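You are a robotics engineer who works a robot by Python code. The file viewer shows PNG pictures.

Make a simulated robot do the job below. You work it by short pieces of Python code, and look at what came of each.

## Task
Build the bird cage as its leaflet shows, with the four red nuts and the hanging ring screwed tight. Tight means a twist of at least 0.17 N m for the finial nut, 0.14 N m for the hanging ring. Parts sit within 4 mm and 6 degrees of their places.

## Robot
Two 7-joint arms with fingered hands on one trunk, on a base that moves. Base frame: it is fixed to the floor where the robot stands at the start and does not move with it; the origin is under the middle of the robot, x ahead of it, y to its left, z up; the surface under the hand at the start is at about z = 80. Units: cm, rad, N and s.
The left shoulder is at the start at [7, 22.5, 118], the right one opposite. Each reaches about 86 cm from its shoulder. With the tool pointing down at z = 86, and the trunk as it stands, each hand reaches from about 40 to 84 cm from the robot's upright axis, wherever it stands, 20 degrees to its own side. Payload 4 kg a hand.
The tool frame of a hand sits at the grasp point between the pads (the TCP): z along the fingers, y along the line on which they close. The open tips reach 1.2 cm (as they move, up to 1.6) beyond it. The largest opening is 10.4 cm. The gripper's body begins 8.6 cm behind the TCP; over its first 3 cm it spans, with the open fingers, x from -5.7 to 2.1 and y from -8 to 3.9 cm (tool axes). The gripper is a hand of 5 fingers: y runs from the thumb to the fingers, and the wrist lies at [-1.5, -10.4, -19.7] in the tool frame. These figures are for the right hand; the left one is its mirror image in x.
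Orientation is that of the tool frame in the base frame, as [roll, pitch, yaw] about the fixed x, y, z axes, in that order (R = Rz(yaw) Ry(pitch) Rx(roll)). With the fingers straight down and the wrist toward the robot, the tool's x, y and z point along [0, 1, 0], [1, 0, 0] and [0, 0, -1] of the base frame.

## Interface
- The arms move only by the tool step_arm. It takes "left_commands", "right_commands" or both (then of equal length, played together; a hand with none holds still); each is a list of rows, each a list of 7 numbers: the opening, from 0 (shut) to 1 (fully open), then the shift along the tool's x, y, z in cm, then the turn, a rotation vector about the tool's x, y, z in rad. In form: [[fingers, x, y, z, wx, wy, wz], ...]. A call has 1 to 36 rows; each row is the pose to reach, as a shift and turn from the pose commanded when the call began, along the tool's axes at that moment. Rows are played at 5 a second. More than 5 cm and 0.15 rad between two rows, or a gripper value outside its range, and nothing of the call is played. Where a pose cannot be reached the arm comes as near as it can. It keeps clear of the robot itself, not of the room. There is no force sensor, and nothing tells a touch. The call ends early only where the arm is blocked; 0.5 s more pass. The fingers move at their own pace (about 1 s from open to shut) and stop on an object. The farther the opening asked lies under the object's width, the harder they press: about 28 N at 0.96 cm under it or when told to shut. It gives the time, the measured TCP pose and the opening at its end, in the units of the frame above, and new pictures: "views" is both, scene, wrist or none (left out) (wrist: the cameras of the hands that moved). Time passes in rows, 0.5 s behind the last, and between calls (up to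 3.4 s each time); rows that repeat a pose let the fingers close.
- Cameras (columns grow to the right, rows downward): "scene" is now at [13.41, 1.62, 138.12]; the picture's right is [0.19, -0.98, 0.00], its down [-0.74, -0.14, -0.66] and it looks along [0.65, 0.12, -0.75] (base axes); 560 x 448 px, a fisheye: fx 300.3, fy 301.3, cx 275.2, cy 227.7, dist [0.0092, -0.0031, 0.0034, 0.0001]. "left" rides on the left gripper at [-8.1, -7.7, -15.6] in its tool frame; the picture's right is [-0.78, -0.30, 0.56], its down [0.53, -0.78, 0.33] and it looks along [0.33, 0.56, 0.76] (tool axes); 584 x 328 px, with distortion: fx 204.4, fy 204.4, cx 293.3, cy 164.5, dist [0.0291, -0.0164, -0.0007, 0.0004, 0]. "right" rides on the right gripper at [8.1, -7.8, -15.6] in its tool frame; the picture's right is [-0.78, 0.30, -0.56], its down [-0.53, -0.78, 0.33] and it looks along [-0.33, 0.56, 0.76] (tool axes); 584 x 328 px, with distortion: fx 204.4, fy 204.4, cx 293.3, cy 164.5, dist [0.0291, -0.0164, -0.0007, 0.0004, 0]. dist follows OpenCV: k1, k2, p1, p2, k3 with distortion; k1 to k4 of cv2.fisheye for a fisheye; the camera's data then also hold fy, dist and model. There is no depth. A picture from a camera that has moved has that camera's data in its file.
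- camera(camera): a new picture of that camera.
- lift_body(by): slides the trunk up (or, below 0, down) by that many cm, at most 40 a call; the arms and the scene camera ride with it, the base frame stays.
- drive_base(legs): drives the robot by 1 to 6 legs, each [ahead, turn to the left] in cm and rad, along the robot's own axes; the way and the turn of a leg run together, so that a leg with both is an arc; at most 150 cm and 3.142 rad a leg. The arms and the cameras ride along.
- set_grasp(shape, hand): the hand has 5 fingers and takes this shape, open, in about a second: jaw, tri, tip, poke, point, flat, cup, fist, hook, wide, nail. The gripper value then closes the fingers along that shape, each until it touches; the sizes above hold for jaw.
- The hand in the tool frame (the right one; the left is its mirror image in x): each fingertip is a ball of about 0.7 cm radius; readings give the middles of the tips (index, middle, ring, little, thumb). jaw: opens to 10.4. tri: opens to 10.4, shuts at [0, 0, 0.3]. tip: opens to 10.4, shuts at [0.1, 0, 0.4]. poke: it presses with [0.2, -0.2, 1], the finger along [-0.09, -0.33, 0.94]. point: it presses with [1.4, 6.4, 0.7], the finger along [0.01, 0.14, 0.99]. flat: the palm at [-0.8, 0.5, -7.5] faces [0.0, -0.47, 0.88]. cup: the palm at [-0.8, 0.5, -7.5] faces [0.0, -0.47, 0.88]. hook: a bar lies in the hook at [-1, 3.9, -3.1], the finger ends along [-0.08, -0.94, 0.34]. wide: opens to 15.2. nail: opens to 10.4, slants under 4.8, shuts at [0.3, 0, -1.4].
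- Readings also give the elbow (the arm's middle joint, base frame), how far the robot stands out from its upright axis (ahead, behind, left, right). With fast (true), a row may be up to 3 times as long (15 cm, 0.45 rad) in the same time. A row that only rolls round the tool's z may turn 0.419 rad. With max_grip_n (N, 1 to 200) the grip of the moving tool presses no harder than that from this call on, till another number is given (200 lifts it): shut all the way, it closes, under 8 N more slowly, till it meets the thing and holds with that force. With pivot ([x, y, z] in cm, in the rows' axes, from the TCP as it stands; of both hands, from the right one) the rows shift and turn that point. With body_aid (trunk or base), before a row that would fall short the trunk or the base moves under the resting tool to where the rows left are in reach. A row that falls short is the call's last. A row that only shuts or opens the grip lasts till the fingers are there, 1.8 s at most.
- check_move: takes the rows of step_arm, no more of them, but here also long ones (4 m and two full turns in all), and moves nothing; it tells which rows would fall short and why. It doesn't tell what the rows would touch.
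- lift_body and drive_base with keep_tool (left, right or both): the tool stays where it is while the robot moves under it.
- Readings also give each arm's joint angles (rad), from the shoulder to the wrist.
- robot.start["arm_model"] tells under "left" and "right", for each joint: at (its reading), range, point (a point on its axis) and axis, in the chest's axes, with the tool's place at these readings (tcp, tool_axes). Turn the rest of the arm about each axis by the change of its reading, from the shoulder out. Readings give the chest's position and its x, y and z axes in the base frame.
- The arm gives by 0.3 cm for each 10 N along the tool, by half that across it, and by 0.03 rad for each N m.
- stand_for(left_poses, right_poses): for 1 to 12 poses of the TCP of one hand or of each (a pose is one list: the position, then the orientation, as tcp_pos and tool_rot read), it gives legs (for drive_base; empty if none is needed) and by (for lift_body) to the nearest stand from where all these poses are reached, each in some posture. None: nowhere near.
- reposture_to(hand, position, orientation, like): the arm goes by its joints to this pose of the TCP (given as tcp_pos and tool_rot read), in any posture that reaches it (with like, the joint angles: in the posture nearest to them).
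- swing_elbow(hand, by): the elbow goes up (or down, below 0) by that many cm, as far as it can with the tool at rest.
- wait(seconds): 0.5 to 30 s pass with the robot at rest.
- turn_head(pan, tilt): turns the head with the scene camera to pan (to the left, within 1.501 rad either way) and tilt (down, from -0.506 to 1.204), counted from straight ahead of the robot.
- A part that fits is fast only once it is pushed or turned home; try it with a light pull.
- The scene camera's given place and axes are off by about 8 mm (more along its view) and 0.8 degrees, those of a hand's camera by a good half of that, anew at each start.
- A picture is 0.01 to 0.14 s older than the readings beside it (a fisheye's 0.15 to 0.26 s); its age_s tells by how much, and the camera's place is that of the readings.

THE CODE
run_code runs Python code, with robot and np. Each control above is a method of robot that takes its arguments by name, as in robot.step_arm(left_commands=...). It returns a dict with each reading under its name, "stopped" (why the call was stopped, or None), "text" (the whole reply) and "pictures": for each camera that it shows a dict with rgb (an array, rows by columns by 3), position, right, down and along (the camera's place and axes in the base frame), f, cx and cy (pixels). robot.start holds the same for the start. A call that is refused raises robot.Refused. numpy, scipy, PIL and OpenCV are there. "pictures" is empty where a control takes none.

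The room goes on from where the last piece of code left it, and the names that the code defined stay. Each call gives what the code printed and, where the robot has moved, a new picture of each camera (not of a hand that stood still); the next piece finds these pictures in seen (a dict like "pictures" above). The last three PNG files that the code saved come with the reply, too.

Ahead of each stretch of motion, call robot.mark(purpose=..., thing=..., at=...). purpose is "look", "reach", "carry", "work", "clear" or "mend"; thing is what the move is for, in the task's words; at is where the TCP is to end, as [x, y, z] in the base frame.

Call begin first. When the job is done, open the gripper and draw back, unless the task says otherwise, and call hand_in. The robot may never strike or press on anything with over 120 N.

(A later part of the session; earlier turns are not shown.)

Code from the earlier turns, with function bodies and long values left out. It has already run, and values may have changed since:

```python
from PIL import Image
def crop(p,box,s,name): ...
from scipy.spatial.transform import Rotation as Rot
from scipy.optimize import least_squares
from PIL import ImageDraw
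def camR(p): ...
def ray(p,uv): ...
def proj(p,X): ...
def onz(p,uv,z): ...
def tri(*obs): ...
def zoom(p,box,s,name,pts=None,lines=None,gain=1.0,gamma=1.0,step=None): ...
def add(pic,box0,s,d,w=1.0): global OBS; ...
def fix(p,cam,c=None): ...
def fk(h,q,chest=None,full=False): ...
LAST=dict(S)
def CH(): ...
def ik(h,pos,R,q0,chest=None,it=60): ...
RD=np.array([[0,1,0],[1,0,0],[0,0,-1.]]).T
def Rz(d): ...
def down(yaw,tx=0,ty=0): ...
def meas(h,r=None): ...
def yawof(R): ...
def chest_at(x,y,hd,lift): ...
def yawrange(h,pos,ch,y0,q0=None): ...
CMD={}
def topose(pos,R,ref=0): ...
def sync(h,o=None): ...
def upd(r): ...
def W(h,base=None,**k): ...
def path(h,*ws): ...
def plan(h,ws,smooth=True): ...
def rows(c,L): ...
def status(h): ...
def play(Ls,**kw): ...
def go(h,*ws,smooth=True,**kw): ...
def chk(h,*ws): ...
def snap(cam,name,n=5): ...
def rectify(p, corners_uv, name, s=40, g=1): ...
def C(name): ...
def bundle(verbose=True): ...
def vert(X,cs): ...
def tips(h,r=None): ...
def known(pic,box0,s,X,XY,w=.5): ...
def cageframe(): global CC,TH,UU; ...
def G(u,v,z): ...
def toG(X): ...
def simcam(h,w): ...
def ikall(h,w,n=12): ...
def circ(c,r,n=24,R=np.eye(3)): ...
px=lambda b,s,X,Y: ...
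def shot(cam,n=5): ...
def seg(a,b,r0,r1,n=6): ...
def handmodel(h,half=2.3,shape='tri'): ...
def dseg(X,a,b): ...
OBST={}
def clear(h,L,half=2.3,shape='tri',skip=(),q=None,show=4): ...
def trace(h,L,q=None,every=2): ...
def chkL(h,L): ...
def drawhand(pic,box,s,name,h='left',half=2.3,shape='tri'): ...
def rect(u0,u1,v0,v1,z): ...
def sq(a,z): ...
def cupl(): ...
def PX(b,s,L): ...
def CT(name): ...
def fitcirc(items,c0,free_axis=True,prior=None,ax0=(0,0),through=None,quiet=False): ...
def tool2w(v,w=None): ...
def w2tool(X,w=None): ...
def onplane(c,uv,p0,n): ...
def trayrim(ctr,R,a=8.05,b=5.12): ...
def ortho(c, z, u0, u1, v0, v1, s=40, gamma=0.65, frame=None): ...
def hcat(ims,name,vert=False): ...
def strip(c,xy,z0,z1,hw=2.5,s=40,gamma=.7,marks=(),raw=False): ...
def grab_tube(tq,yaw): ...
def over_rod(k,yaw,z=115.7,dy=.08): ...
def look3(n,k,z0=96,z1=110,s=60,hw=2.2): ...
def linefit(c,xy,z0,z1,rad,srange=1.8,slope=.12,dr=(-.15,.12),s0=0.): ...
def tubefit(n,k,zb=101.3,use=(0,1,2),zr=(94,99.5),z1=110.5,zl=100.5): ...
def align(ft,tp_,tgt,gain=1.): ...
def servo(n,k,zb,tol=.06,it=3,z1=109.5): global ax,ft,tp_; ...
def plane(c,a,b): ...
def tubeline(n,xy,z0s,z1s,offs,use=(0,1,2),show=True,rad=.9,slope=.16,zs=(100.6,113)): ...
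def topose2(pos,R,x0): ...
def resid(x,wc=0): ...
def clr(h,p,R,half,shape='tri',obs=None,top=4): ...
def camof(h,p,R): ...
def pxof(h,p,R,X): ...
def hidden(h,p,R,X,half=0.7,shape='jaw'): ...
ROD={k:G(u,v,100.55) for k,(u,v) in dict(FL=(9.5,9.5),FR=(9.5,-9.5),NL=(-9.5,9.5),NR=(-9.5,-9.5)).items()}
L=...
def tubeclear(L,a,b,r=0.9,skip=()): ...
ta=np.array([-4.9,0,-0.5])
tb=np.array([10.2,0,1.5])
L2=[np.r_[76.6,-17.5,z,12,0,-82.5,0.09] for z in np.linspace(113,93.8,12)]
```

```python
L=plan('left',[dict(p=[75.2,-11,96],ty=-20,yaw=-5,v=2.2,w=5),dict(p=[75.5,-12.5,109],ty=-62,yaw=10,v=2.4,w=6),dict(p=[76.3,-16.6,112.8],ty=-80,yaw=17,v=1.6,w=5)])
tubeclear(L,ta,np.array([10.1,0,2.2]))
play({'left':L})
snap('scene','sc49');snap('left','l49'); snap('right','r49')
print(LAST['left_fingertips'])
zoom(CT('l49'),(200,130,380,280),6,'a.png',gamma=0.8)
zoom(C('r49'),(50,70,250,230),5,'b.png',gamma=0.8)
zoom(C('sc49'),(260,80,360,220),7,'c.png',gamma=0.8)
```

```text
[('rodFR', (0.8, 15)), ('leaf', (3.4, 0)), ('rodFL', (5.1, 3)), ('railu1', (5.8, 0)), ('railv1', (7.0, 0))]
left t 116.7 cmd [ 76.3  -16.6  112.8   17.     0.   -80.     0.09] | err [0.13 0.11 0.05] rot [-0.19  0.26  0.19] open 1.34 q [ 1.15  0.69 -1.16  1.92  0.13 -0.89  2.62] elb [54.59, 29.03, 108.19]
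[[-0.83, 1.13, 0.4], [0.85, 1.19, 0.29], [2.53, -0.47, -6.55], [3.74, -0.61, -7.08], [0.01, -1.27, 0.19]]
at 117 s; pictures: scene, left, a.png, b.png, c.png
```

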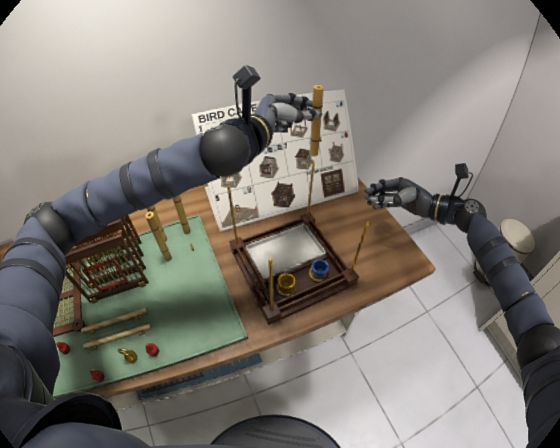

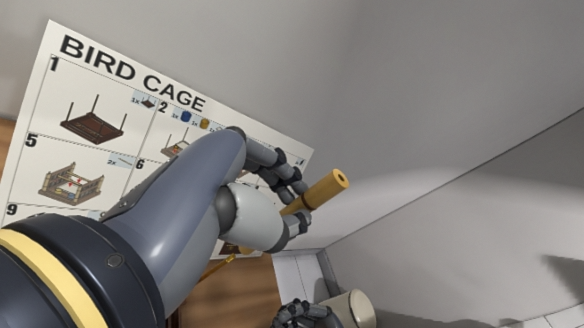

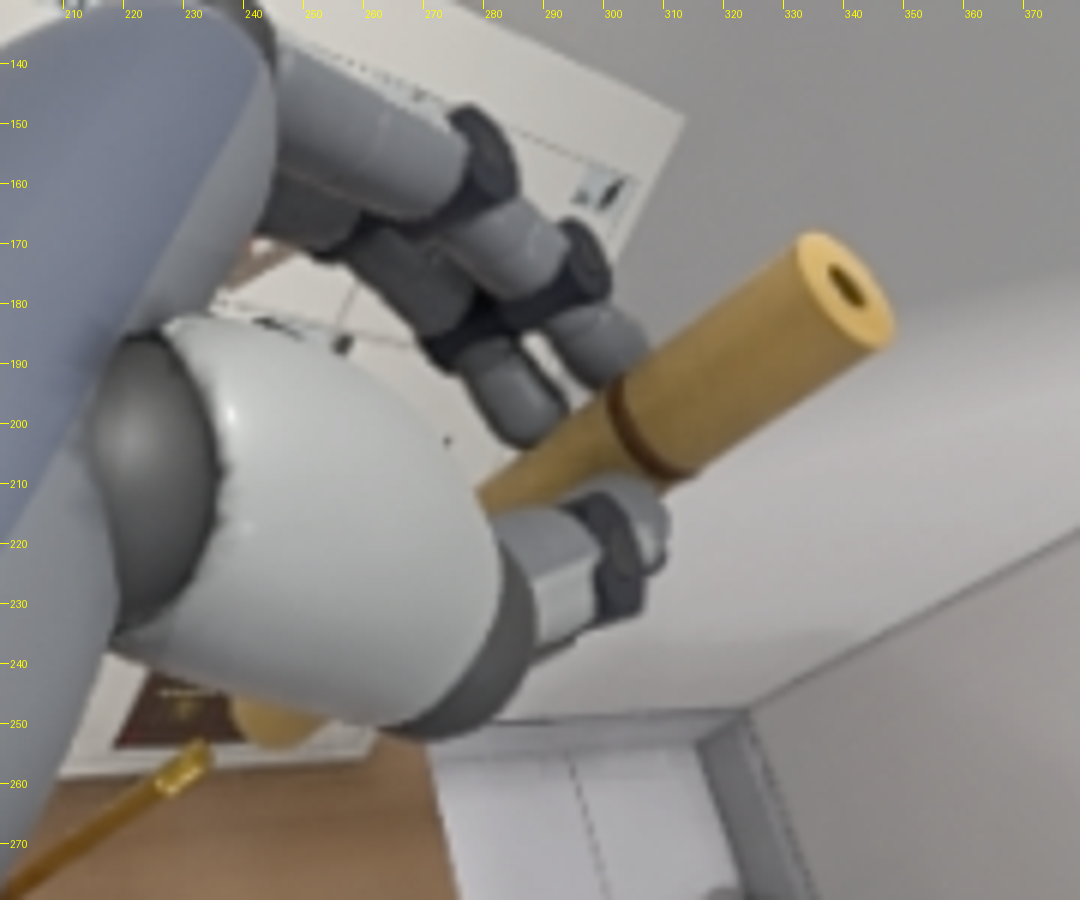

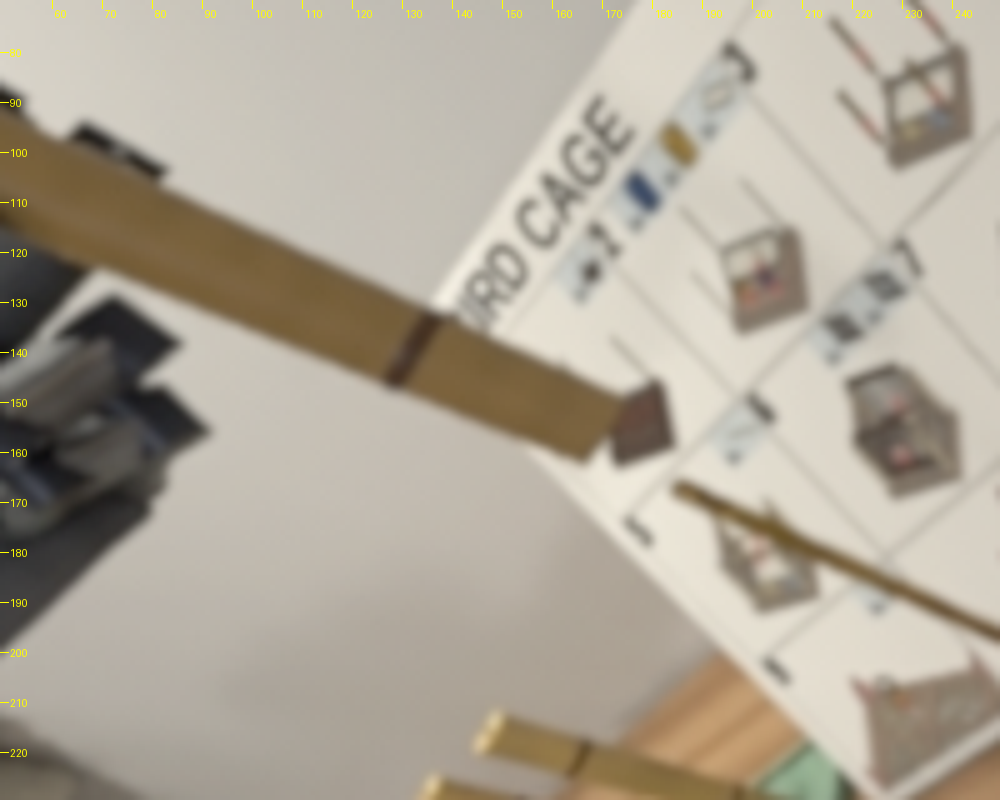

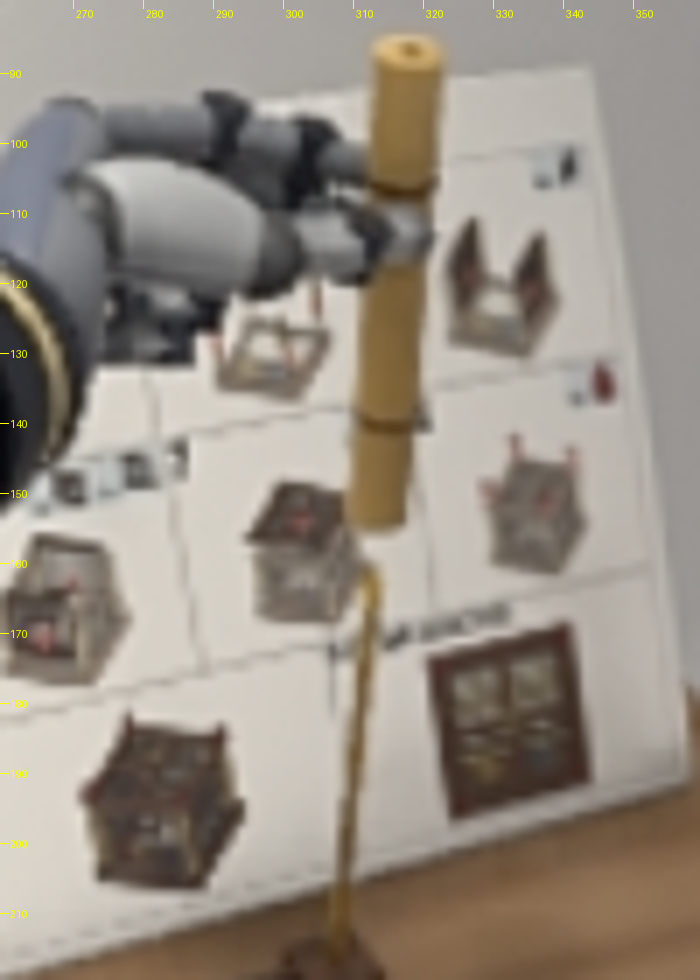

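```python
from scipy.ndimage import gaussian_filter, map_coordinates
def splane(c,xy,z0,z1,hw=2.5,s=40):
    d=np.array(c['position'])[:2]-np.array(xy[:2]); d/=np.linalg.norm(d); e=np.array([-d[1],d[0]])  # e: to the right as seen from the camera
    ss=np.arange(-hw,hw+1e-6,1/s); zs=np.arange(z1,z0-1e-6,-1/s)
    Sg,Zg=np.meshgrid(ss,zs); X=np.c_[xy[0]+Sg.ravel()*e[0],xy[1]+Sg.ravel()*e[1],Zg.ravel()]
    uv=proj(c,X); im=np.stack([map_coordinates(c['rgb'][...,k].astype(float),[uv[:,1],uv[:,0]],order=3,mode='constant') for k in range(3)],-1).reshape(Sg.shape+(3,))
    return im,ss,zs,e,d
def edgefit(im,ss,zs,za,zb,rad,s0=0,sr=1.2,mr=0.12,mr0=0):
    # centre line s=a+b*(z-zm) from the two colour edges
    lin=im
    f=(lin[...,0]*0.6+lin[...,1]*0.4-lin[...,2])   # yellowness
    g=np.gradient(gaussian_filter(f,1.0),axis=1)
    rows_=np.where((zs>=za)&(zs<=zb))[0][::2]; zm=(za+zb)/2; ds=ss[1]-ss[0]
    def score(a,b,r):
        cs=a+b*(zs[rows_]-zm)
        l=map_coordinates(g,[rows_,(cs-r-ss[0])/ds],order=1); rr=map_coordinates(g,[rows_,(cs+r-ss[0])/ds],order=1)
        return (np.tanh(l/3)-np.tanh(rr/3)).mean()+0.05*(l-rr).mean()
    best=max((score(a,b,rad),a,b) for a in np.arange(s0-sr,s0+sr,0.06) for b in np.arange(mr0-mr,mr0+mr+1e-6,0.015))
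    from scipy.optimize import minimize
    r=minimize(lambda x:-score(*x),[best[1],best[2],rad],method='Nelder-Mead',options=dict(initial_simplex=np.array([best[1],best[2],rad])+np.r_[np.zeros((1,3)),np.diag([.04,.01,.04])],xatol=1e-3))
    return r.x[0],r.x[1],r.x[2],zm,-r.fun
def rodtube(n,k,zt,cams=('sc','r'),zr=(93,99.8),hw=2.5,show='a.png',zrange=None,sr=1.0,zq=100.6):
    xy=ROD[k][:2]; A=[];bo=[];bt=[];ims=[]
    for cn in cams:
        c=C(cn+str(n)); z0,z1=zrange or (zr[0]-1,max(zt[1],102)+1)
        im,ss,zs,e,d=splane(c,xy,z0,z1,hw)
        ra=edgefit(im,ss,zs,zr[0],zr[1],0.29,0,0.7,0.03); tu=edgefit(im,ss,zs,zt[0],zt[1],0.9,0,sr,0.13)
        o=(tu[0]+tu[1]*(zq-tu[3]))-(ra[0]+ra[1]*(zq-ra[3])); 
        print(cn,'dir',np.degrees(np.arctan2(d[1],d[0])).round(),'rod',np.round(ra[:3],3),'tube',np.round(tu[:3],3),'off',round(o,3),'lean',round(np.degrees(tu[1]),2),'rodlean',round(np.degrees(ra[1]),2))
        A.append(e);bo.append(o);bt.append(tu[1])
        I=Image.fromarray((255*(np.clip(im,0,255)/255)**0.8).astype(np.uint8)); D=ImageDraw.Draw(I); sc_=40
        for (a,b,r,zm,_),(za,zb),col in ((ra,zr,'cyan'),(tu,zt,'red')):
            for sg in (-1,1):
                for z in np.arange(za,zb,0.5): D.point([((a+b*(z-zm)+sg*r+hw)*sc_+dx,(z1-z)*sc_+dy) for dx in (0,) for dy in (0,1,2,3,4)],fill=col)
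        for z in range(int(z0)+1,int(z1)+1): D.text((0,(z1-z)*sc_-5),str(z),fill='yellow')
        ims.append(I)
    A=np.array(A); off=np.linalg.lstsq(A,np.array(bo),rcond=None)[0]; lean=np.linalg.lstsq(A,np.array(bt),rcond=None)[0]
    print('offset at tip',off.round(3),'lean deg',np.degrees(lean).round(2))
    Wd=sum(i.size[0] for i in ims); O=Image.new('RGB',(Wd,ims[0].size[1])); x=0
    for i in ims: O.paste(i,(x,0)); x+=i.size[0]
    O.save(show); return off,lean
off,lean=rodtube(49,'FR',(103,110),zrange=(92,118))
```

```text
sc dir 165.0 rod [-0.03 -0.    0.32] tube [-0.17 -0.01  0.89] off -0.078 lean -0.61 rodlean -0.0
r dir -117.0 rod [-0.04 -0.01  0.2 ] tube [ 0.26 -0.04  0.83] off 0.574 lean -2.45 rodlean -0.34
offset at tip [ 0.6  -0.08] lean deg [-2.14  1.19]
at 117 s; pictures: a.png
```

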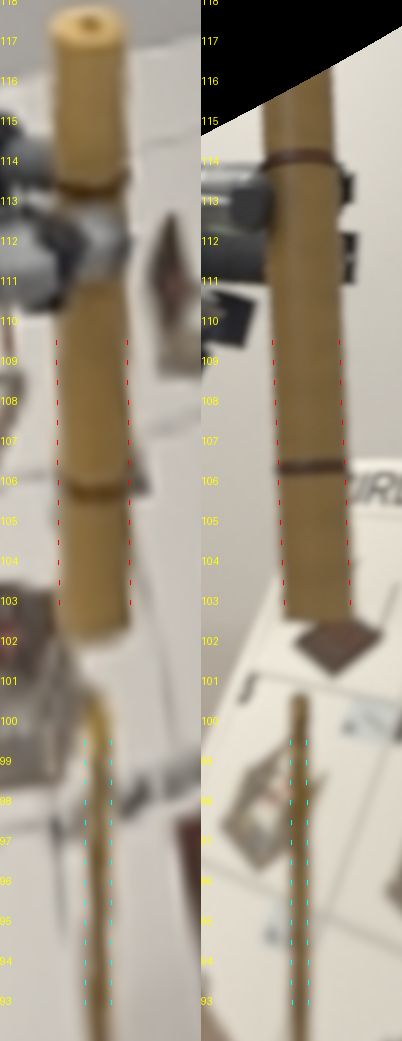

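```python
def fixpose(h,piv,axis_now,shift,axis_to=(0,0,1)):
    w=CMD[h]; R=down(*w[3:6]); a=np.array(axis_now,float); a/=np.linalg.norm(a); b=np.array(axis_to,float); b/=np.linalg.norm(b)
    cr=np.cross(a,b); sn=np.linalg.norm(cr); dR=Rot.from_rotvec(cr/sn*np.arcsin(sn) if sn>1e-9 else np.zeros(3)).as_matrix()
    p=np.array(piv)+dR@(w[:3]-np.array(piv))+np.array(shift); Rn=dR@R
    s_=least_squares(lambda x:np.r_[Rot.from_matrix(down(*x).T@Rn).as_rotvec(),1e-6*(x-w[3:6])],w[3:6],xtol=1e-14,ftol=1e-14,gtol=1e-14)
    return dict(p=p,yaw=s_.x[0],tx=s_.x[1],ty=s_.x[2])
lean_=lean*0.88
w_=fixpose('left',np.r_[ROD['FR'][:2]+off,100.6],np.r_[lean_,1],np.r_[-off,-1.45])
print(w_)
robot.mark(purpose='carry',thing='bamboo tube',at=list(map(float,w_['p'])))
go('left',dict(w_,v=0.6,w=1))
snap('scene','sc50');snap('left','l50'); snap('right','r50')
off,lean=rodtube(50,'FR',(101.7,108.5),zrange=(92,112))
zoom(CT('l50'),(190,220,290,290),10,'b.png',gamma=0.8)
```

```text
{'p': array([ 76.1 , -16.74, 111.39]), 'yaw': np.float64(24.298506606263913), 'tx': np.float64(7.429621414387765), 'ty': np.float64(-78.34799049601732)}
left t 119.5 cmd [ 76.1  -16.74 111.39  24.3    7.43 -78.35   0.09] | err [-0.04  0.    0.09] rot [ 0.07 -0.25  0.1 ] open 1.27 q [ 1.14  0.69 -1.16  1.92  0.14 -0.9   2.6 ] elb [54.14, 29.01, 107.52]
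sc dir 165.0 rod [ 0.01 -0.    0.31] tube [0.04 0.01 0.89] off -0.017 lean 0.52 rodlean -0.0
r dir -117.0 rod [-0.05 -0.    0.2 ] tube [ 0.01 -0.04  0.83] off 0.241 lean -2.29 rodlean -0.11
offset at tip [ 0.25 -0.05] lean deg [-2.5   0.12]
at 120 s; pictures: scene, left, a.png, b.png
```

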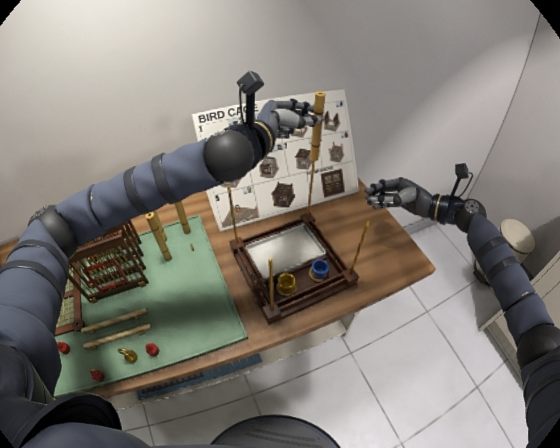

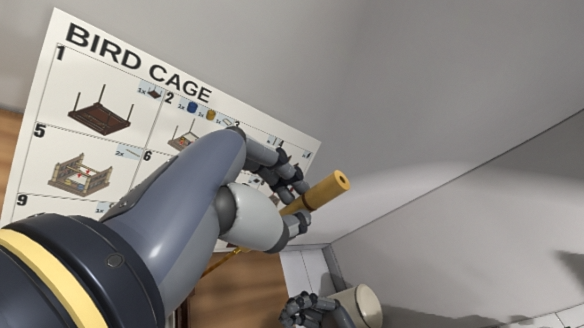

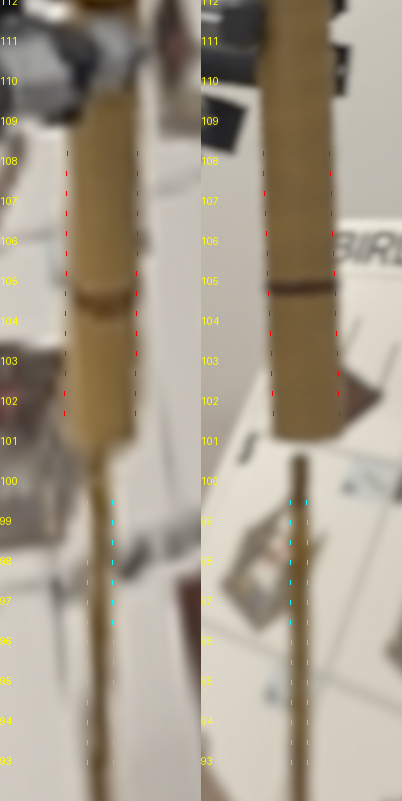

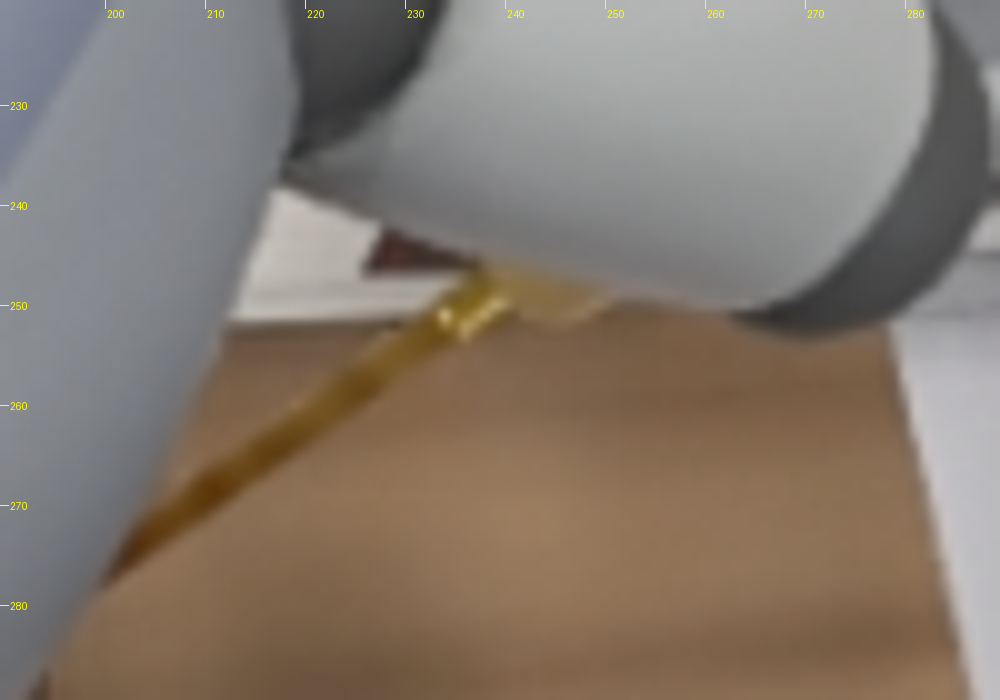

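```python
print(LAST['left_fingertips'],LAST['left_opening'])
ims=[]
for n in (47,48,49,50):
    zoom(CT('l%d'%n),(270,160,360,240),6,'t.png',gamma=0.8); ims.append(Image.open('t.png').copy())
O=Image.new('RGB',(1080,960))
for i,I in enumerate(ims): O.paste(I,((i%2)*540,(i//2)*480))
O.save('a.png')
zoom(C('r50'),(0,50,200,200),5,'b.png',gamma=0.7)
```

```text
[[-0.91, 1.22, 0.36], [0.85, 1.19, 0.29], [2.53, -0.47, -6.55], [3.74, -0.61, -7.08], [0.01, -1.27, 0.19]] 1.27
at 120 s; pictures: t.png, a.png, b.png
```

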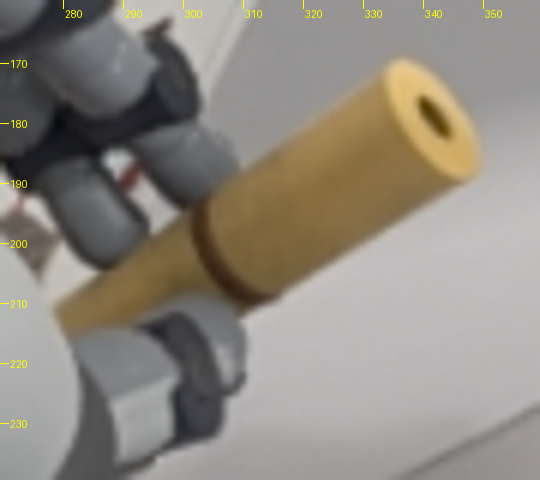

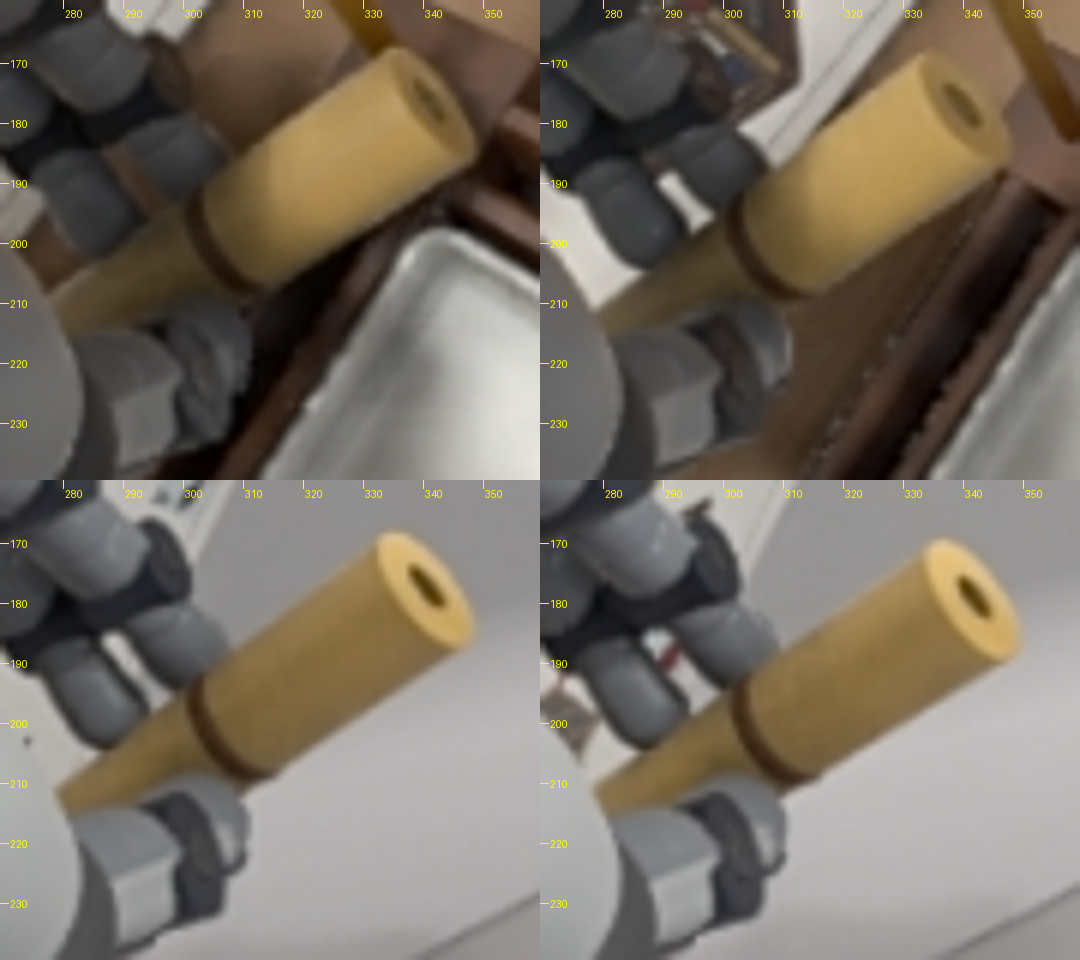

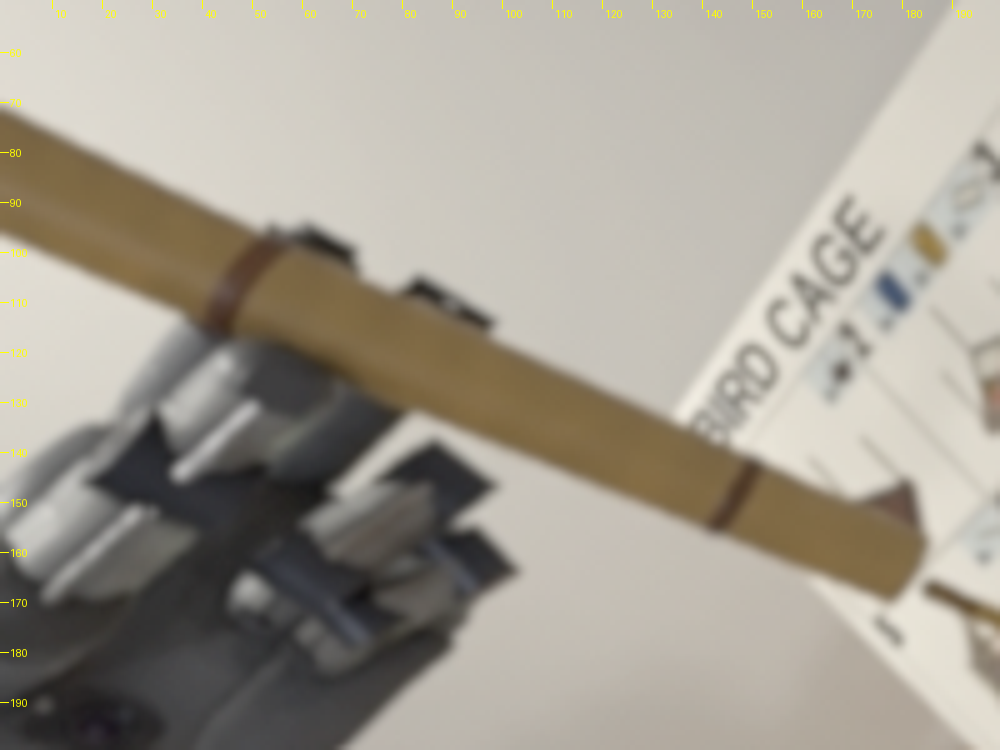

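```python
w_=fixpose('left',np.r_[ROD['FR'][:2]+off,100.6],np.r_[lean*0.9,1],np.r_[-off,-0.2])
go('left',dict(w_,v=0.6,w=30))
snap('scene','sc51');snap('left','l51'); snap('right','r51')
off,lean=rodtube(51,'FR',(101.5,108.5),zrange=(92,112))
print(LAST['left_fingertips'])
zoom(CT('l51'),(270,160,360,240),6,'b.png',gamma=0.8)
```

```text
left t 120.1 cmd [ 76.28 -16.72 111.21  33.16  16.49 -77.17   0.09] | err [-0.07  0.06  0.07] rot [0.12 0.01 0.15] open 1.27 q [ 1.16  0.69 -1.16  1.91  0.2  -0.92  2.59] elb [54.72, 28.56, 108.03]
sc dir 165.0 rod [ 0.   -0.01  0.32] tube [0.07 0.   0.9 ] off 0.093 lean 0.24 rodlean -0.55
r dir -117.0 rod [-0.04 -0.    0.21] tube [-0.06  0.    0.84] off -0.007 lean 0.0 rodlean -0.23
offset at tip [-0.05 -0.08] lean deg [-0.11 -0.22]
[[-0.91, 1.22, 0.36], [0.85, 1.19, 0.29], [2.53, -0.47, -6.55], [3.74, -0.61, -7.08], [0.01, -1.27, 0.19]]
at 120 s; pictures: scene, a.png, b.png
```

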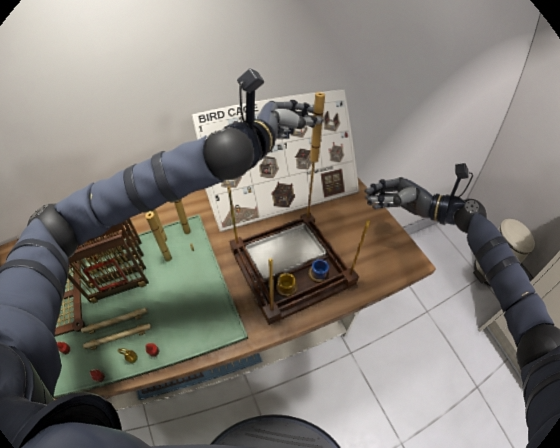

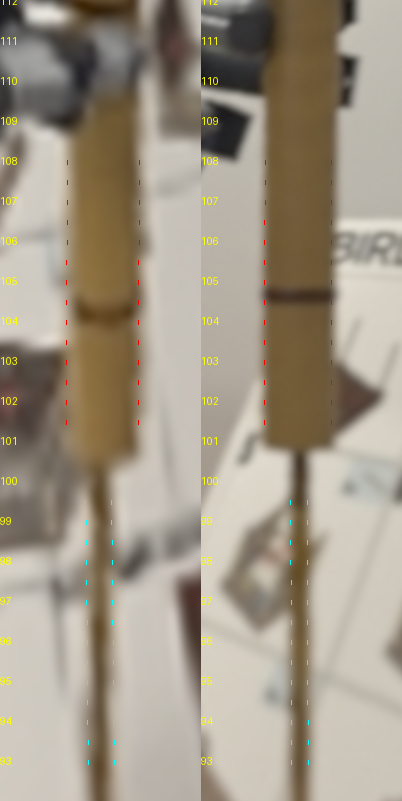

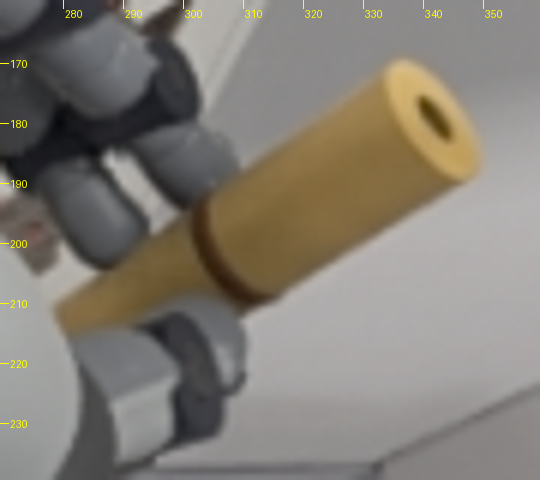

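```python
robot.mark(purpose='carry',thing='bamboo tube',at=[76.3,-16.67,94.0])
go('left',dict(d=[0.03,0.05,-0.08],v=0.2),dict(d=[0,0,-0.55],v=0.2))
snap('scene','sc52');snap('left','l52'); snap('right','r52')
off,lean=rodtube(52,'FR',(101,108),zrange=(92,112),zr=(93,99.3))
print(LAST['left_fingertips'])
zoom(CT('l52'),(270,160,360,240),6,'b.png',gamma=0.8)
```

```text
left t 121.7 cmd [ 76.31 -16.67 110.58  33.16  16.49 -77.17   0.09] | err [ 0.05 -0.05  0.15] rot [ 0.18 -0.08  0.25] open 1.1 q [ 1.14  0.69 -1.16  1.91  0.19 -0.91  2.59] elb [54.16, 28.8, 108.36]
sc dir 165.0 rod [ 0.01 -0.    0.31] tube [0.71 0.18 0.88] off -0.016 lean 10.47 rodlean -0.0
r dir -117.0 rod [-0.04  0.01  0.2 ] tube [0.68 0.16 0.88] off 0.068 lean 9.03 rodlean 0.41
offset at tip [ 0.07 -0.  ] lean deg [  4.11 -11.92]
[[-0.78, 1.02, 0.35], [0.99, 0.97, 0.28], [2.48, -0.71, -5.94], [3.62, -0.88, -6.59], [-0.14, -0.99, 0.12]]
at 122 s; pictures: scene, left, a.png, b.png
```

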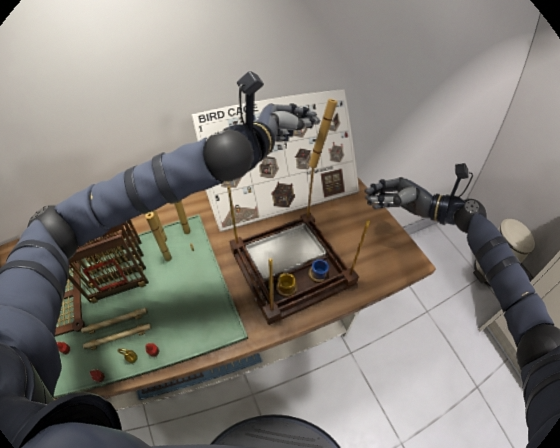

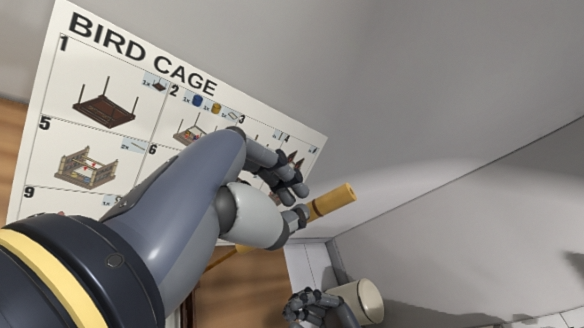

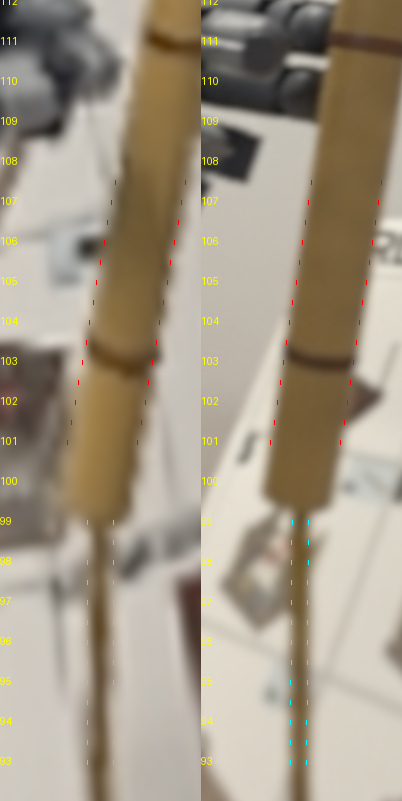

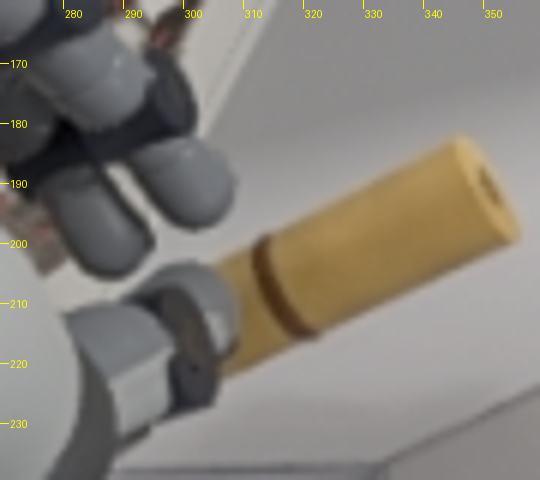

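```python
axd=np.r_[lean,1]; axd/=np.linalg.norm(axd); p0=np.r_[ROD['FR'][:2]+off,100.6]
foot=p0+axd*(99.35-100.6)/axd[2]
pts=np.array([foot+axd*s for s in (0,3.8,11.4,15.2)])
print(pts)
print('pred C',proj(C('l52'),pts).round(1).tolist()); print('pred CT',proj(CT('l52'),pts).round(1).tolist())
print('obs',px((270,160),6,488,188),px((270,160),6,292,285))
w=CMD['left'];R=down(*w[3:6])
print('tool',(pts-w[:3])@R)
print('tips px',proj(CT('l52'),w[:3]+np.array(LAST['left_fingertips'])@R.T).round(1).tolist())
# same for picture 51
pts1=np.array([np.r_[ROD['FR'][:2],100.8+s] for s in (11.4,15.2)])
print('51 pred',proj(CT('l51'),pts1).round(1).tolist(),'obs',px((270,160),6,237,252),px((270,160),6,434,119))
```

```text
[[ 76.56 -17.25  99.35]
 [ 76.83 -18.03 103.06]
 [ 77.36 -19.57 110.48]
 [ 77.63 -20.34 114.19]]
pred C [[238.5, 246.4], [261.2, 234.8], [315.6, 207.2], [348.5, 190.5]]
pred CT [[238.9, 244.0], [261.8, 232.4], [316.1, 204.8], [349.0, 188.2]]
obs [350.83 190.83] [318.17 207.  ]
tool [[10.81  0.78  3.01]
 [ 7.02  0.58  3.02]
 [-0.57  0.17  3.03]
 [-4.37 -0.04  3.04]]
tips px [[301.3, 190.7], [286.8, 199.9], [227.5, 213.0], [209.6, 221.2], [301.5, 212.6]]
51 pred [[309.5, 198.8], [341.5, 177.9]] obs [309.  201.5] [341.83 179.33]
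at 122 s; pictures: none, as the robot has not moved
```

```python
w=CMD['left'];R=down(*w[3:6])
tgt=w[:3]+R@np.array([0.2,0.0,3.25])
w_=fixpose('left',w[:3],-R[:,0],tgt-w[:3],axis_to=axd)
print(w_)
robot.mark(purpose='mend',thing='bamboo tube cocked on the rod',at=list(map(float,tgt)))
go('left',dict(o=0.32,d=R[:,2]*0.3,v=0.15),dict(w_,v=1.0,w=30),max_grip_n=5)
snap('scene','sc53');snap('left','l53'); snap('right','r53')
off,lean=rodtube(53,'FR',(101,107.5),zrange=(92,115),zr=(93,98.5),hw=4)
print(LAST['left_fingertips'])
zoom(CT('l53'),(250,150,360,240),8,'b.png',gamma=0.8)
```

```text
{'p': array([ 77.17, -19.68, 109.69]), 'yaw': np.float64(19.04046798539412), 'tx': np.float64(2.714065153933304), 'ty': np.float64(-77.58509977453137)}
left t 123.4 cmd [ 77.17 -19.68 109.69  19.04   2.71 -77.59   0.32] | err [-0.05 -0.01  0.16] rot [-0.33  0.09  0.17] open 3.29 q [ 1.13  0.59 -1.19  1.81  0.1  -0.88  2.6 ] elb [54.89, 26.29, 107.03]
sc dir 165.0 rod [-0.03  0.    0.33] tube [0.65 0.16 0.85] off 0.085 lean 9.29 rodlean 0.0
r dir -117.0 rod [-0.03 -0.01  0.2 ] tube [0.63 0.15 0.89] off 0.136 lean 8.68 rodlean -0.33
offset at tip [ 0.1  -0.11] lean deg [  4.31 -10.75]
[[-0.87, 2.32, 0.45], [0.93, 2.34, 0.47], [2.46, -0.73, -5.61], [3.49, -0.76, -6.18], [0.0, -2.53, 0.3]]
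at 123 s; pictures: scene, left, a.png, b.png
```

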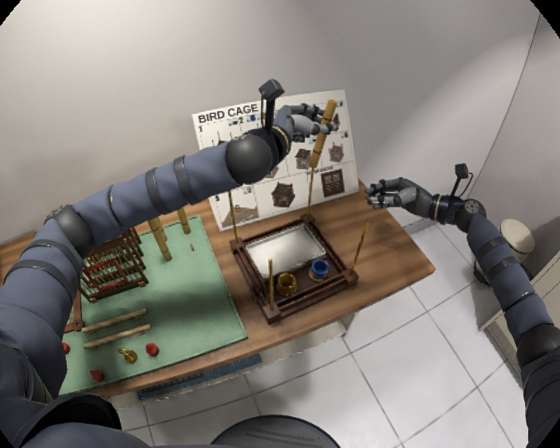

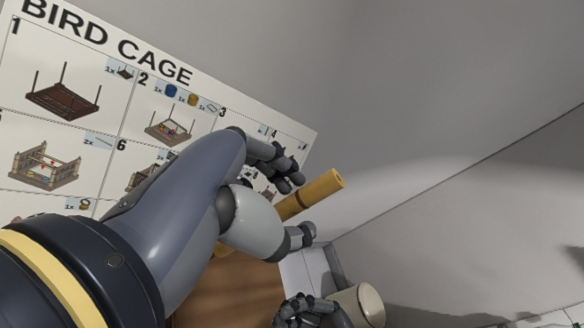

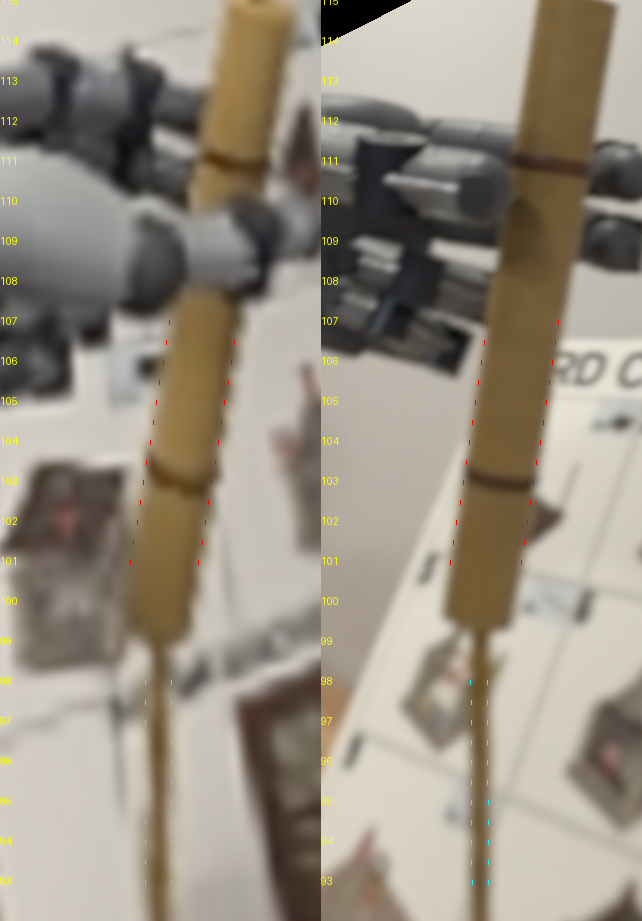

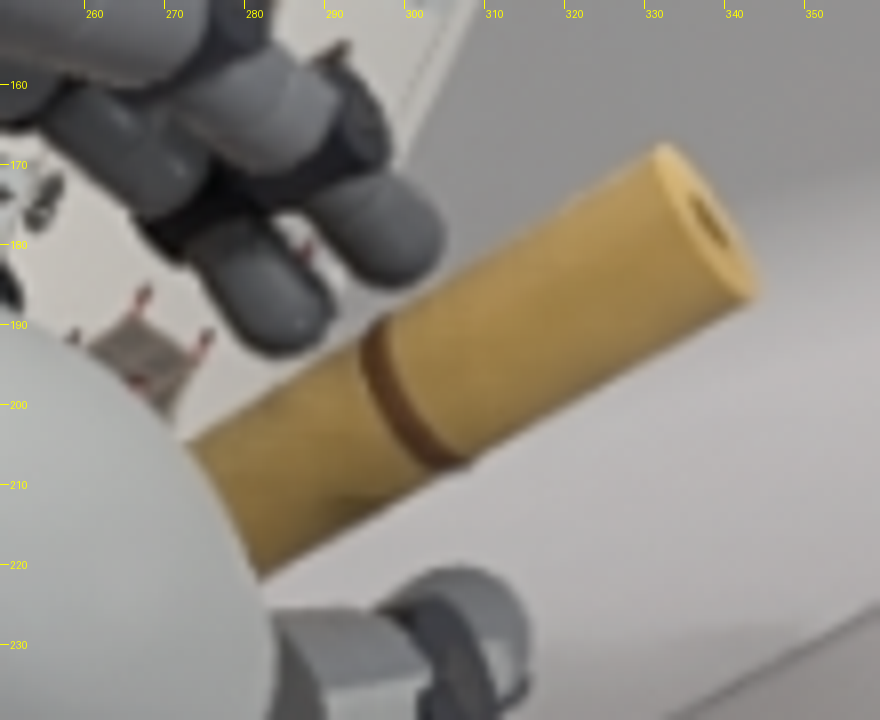

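```python
for k,xy in dict(n1=(43.4,48.95),n2=(45.2,41.3),n3=(39.5,30.9),n4=(45.4,18.9)).items(): OBST[k]=(np.r_[xy,81.5],np.r_[xy,83.7],1.1)
OBST['ring']=(np.array([43.5,23.5,82.]),np.array([43.5,23.5,85.]),2.0)
for k in ('railu1','railv1','railu-1','railv-1'):
    a,b,r_=OBST[k]; OBST[k]=(np.r_[a[:2],83.1],np.r_[b[:2],83.1],0.5)
axd=np.r_[lean,1]; axd/=np.linalg.norm(axd)
wv=fixpose('left',np.r_[ROD['FR'][:2],100.0],axd,[0,0,0])
print(wv)
L=plan('left',[dict(wv,v=0.6,w=3),dict(z=wv['p'][2]-15.9,v=2)])
clear('left',L,1.4,'tri',skip=('rodFR',)); trace('left',L)
rws=rows(CMD['left'],L)
print(robot.check_move(left_commands=rws)['text'])
```

```text
{'p': array([ 76.44, -17.86, 109.94]), 'yaw': np.float64(-9.926823633579879), 'tx': np.float64(-26.31358918561897), 'ty': np.float64(-88.8552340999412)}
ik err 0.0 margin 0.49 q [ 0.3   0.13 -0.39  1.57 -0.03 -0.25  1.81] elbow [37.21 17.6  87.56] [('ring', 0.1, 18, 'arm'), ('n4', 1.2, 18, 'arm'), ('rodFL', 4.0, 24, (2.0, -8.0, -16.0)), ('w1', 4.4, 2, 'arm')]
0 [ 77.16 -19.65 109.7   18.56] [ 1.07  0.57 -1.11  1.81  0.1  -0.87  2.52] 0.0 [ 54.52  25.62 105.43]
2 [ 77.07 -19.44 109.73  15.18] [ 0.96  0.53 -0.97  1.82  0.07 -0.86  2.41] 0.0 [ 53.2   24.85 102.38]
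4 [ 76.98 -19.19 109.76  11.32] [ 0.86  0.48 -0.85  1.82  0.05 -0.84  2.31] 0.0 [51.79 24.   99.82]
6 [ 76.88 -18.95 109.79   7.45] [ 0.78  0.44 -0.76  1.83  0.03 -0.81  2.23] 0.0 [50.41 23.07 97.7 ]
8 [ 76.78 -18.71 109.83   3.59] [ 0.71  0.39 -0.68  1.83  0.02 -0.78  2.16] 0.0 [49.08 22.14 95.97]
10 [ 76.68 -18.46 109.86  -0.27] [ 0.66  0.35 -0.61  1.84  0.02 -0.76  2.1 ] 0.0 [47.84 21.24 94.56]
12 [ 76.59 -18.22 109.89  -4.13] [ 0.62  0.31 -0.56  1.84  0.02 -0.73  2.05] 0.0 [46.7  20.39 93.42]
14 [ 76.49 -17.98 109.93  -8.  ] [ 0.58  0.28 -0.51  1.85  0.03 -0.71  2.  ] 0.0 [45.69 19.61 92.5 ]
16 [ 76.44 -17.86 107.96  -9.93] [ 0.52  0.24 -0.48  1.83  0.02 -0.65  1.96] 0.0 [43.99 19.13 91.21]
18 [ 76.44 -17.86 103.98  -9.93] [ 0.44  0.21 -0.45  1.77 -0.01 -0.54  1.92] 0.0 [41.67 18.83 89.72]
20 [ 76.44 -17.86 100.01  -9.93] [ 0.37  0.18 -0.43  1.71 -0.03 -0.43  1.88] 0.0 [39.64 18.44 88.63]
22 [ 76.44 -17.86  96.03  -9.93] [ 0.32  0.15 -0.41  1.62 -0.04 -0.31  1.85] 0.0 [37.96 17.97 87.86]
24 [ 76.44 -17.86  94.04  -9.93] [ 0.3   0.13 -0.39  1.57 -0.03 -0.25  1.81] 0.0 [37.21 17.6  87.56]
every row is in reach
left fingertips at the last pose, as now bent (base frame): [[78.7, -17.6, 95.1], [78.7, -17.6, 93.3], [74.2, -12.6, 91.7], [73.9, -12.0, 90.7], [74.1, -18.8, 94.1]]
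at 123 s; pictures: scene
```

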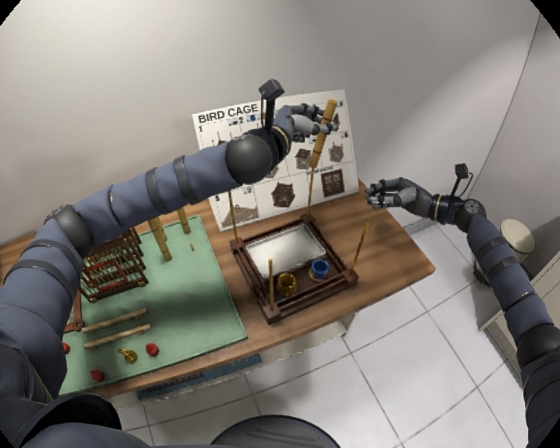

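```python
from scipy.spatial.transform import Slerp
# which order does down() use?
t1=Rz(np.radians(20))@RD@Rot.from_euler('y',-50,degrees=True).as_matrix()@Rot.from_euler('x',10,degrees=True).as_matrix()
t2=Rz(20)@RD@Rot.from_euler('y',-50,degrees=True).as_matrix()@Rot.from_euler('x',10,degrees=True).as_matrix()
print(np.abs(t1-down(20,10,-50)).max(),np.abs(t2-down(20,10,-50)).max())
def eul(R,ref=None):
    # R=Rz(yaw) RD Ry(ty) Rx(tx) = RD Rz(-yaw) Ry(ty) Rx(tx)
    import warnings
    with warnings.catch_warnings():
        warnings.simplefilter('ignore'); a=Rot.from_matrix(RD.T@R).as_euler('ZYX',degrees=True)
    return np.array([-a[0],a[2],a[1]])
print(eul(down(20,10,-50)),eul(down(-120,-30,70)),np.abs(down(*eul(down(17,0,-90)))-down(17,0,-90)).max())
def plan2(h,ws,start=None,ease=True):
    c=(CMD[h] if start is None else start).copy(); P_=[c[:3].copy()];R_=[down(*c[3:6])];O_=[c[6]];T_=[0.]
    for w in ws:
        p=P_[-1].copy(); R=R_[-1]; o=w.get('o',O_[-1])
        if 'p' in w: p=np.array(w['p'],float)
        if 'xy' in w: p[:2]=w['xy'][:2]
        if 'z' in w: p[2]=w['z']
        if 'd' in w: p=p+np.array(w['d'],float)
        if 't' in w: p=p+R@np.array(w['t'],float)
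        if 'R' in w: R=w['R']
        elif any(k in w for k in ('yaw','tx','ty')):
            e=eul(R); R=down(w.get('yaw',e[0]),w.get('tx',e[1]),w.get('ty',e[2]))
        ang=np.degrees(Rot.from_matrix(R_[-1].T@R).magnitude())
        n=max(np.linalg.norm(p-P_[-1])/w.get('v',3),ang/w.get('w',7),w.get('n',1))
        P_.append(p);R_.append(R);O_.append(o);T_.append(T_[-1]+n)
    N=int(np.ceil(T_[-1]-1e-6)); ts=np.linspace(0,T_[-1],N+1)[1:]; P_=np.array(P_); sp=Slerp(T_,Rot.from_matrix(np.array(R_)))
    L=[]
    for i,t in enumerate(ts):
        hw=min(0.8,T_[-1]-t,t) if ease else 0
        tt=np.clip(t+np.array([-hw,0,hw]),0,T_[-1])
        p=np.array([np.interp(tt,T_,P_[:,k]).mean() for k in range(3)]); R=sp(tt).mean().as_matrix()
        L.append(np.r_[p,eul(R),np.interp(t,T_,O_)])
    return L
def mv(h,*ws,ease=True,**kw): return play({h:plan2(h,ws,ease=ease)},**kw)
```

```text
0.33884408690822987 1.1102230246251565e-16
[ 20.  10. -50.] [-120.  -30.   70.] 0.0
at 123 s; pictures: none, as the robot has not moved
```

```python
Rv=down(wv['yaw'],wv['tx'],wv['ty'])
robot.mark(purpose='carry',thing='bamboo tube',at=[76.44,-17.8,94.0])
mv('left',dict(o=0.1),dict(p=wv['p']+[0.0,0.1,0],R=Rv,v=0.7,w=4),dict(d=[0,0,-4],v=1.0),max_grip_n=5,ease=False)
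snap('scene','sc54');snap('left','l54'); snap('right','r54')
off,lean=rodtube(54,'FR',(97,103.5),zrange=(86,113),zr=(87,94),hw=3,zq=98)
print(LAST['left_fingertips'])
zoom(CT('l54'),(250,150,360,240),8,'b.png',gamma=0.8)
```

```text
left t 126.3 cmd [ 76.44 -17.76 105.94  -9.93 -26.31 -88.86   0.1 ] | err [ 0.08  0.1  -0.05] rot [ 0.19 -0.15 -0.18] open 0.95 q [ 0.74  0.53 -0.89  1.81 -0.26 -0.65  2.63] elb [49.39, 26.12, 97.53]
sc dir 165.0 rod [ 0.01 -0.01  0.83] tube [-0.55 -0.17  0.85] off -0.127 lean -10.05 rodlean -0.27
r dir -117.0 rod [-0.51  0.01  0.29] tube [-0.07 -0.01  0.87] off 0.392 lean -0.36 rodlean 0.48
offset at tip [0.45 0.01] lean deg [4.25 9.27]
[[-0.89, 1.18, 0.45], [0.94, 1.22, 0.4], [2.49, -0.72, -5.52], [3.49, -0.76, -6.18], [0.06, -1.3, 0.34]]
at 126 s; pictures: scene, left, a.png, b.png
```

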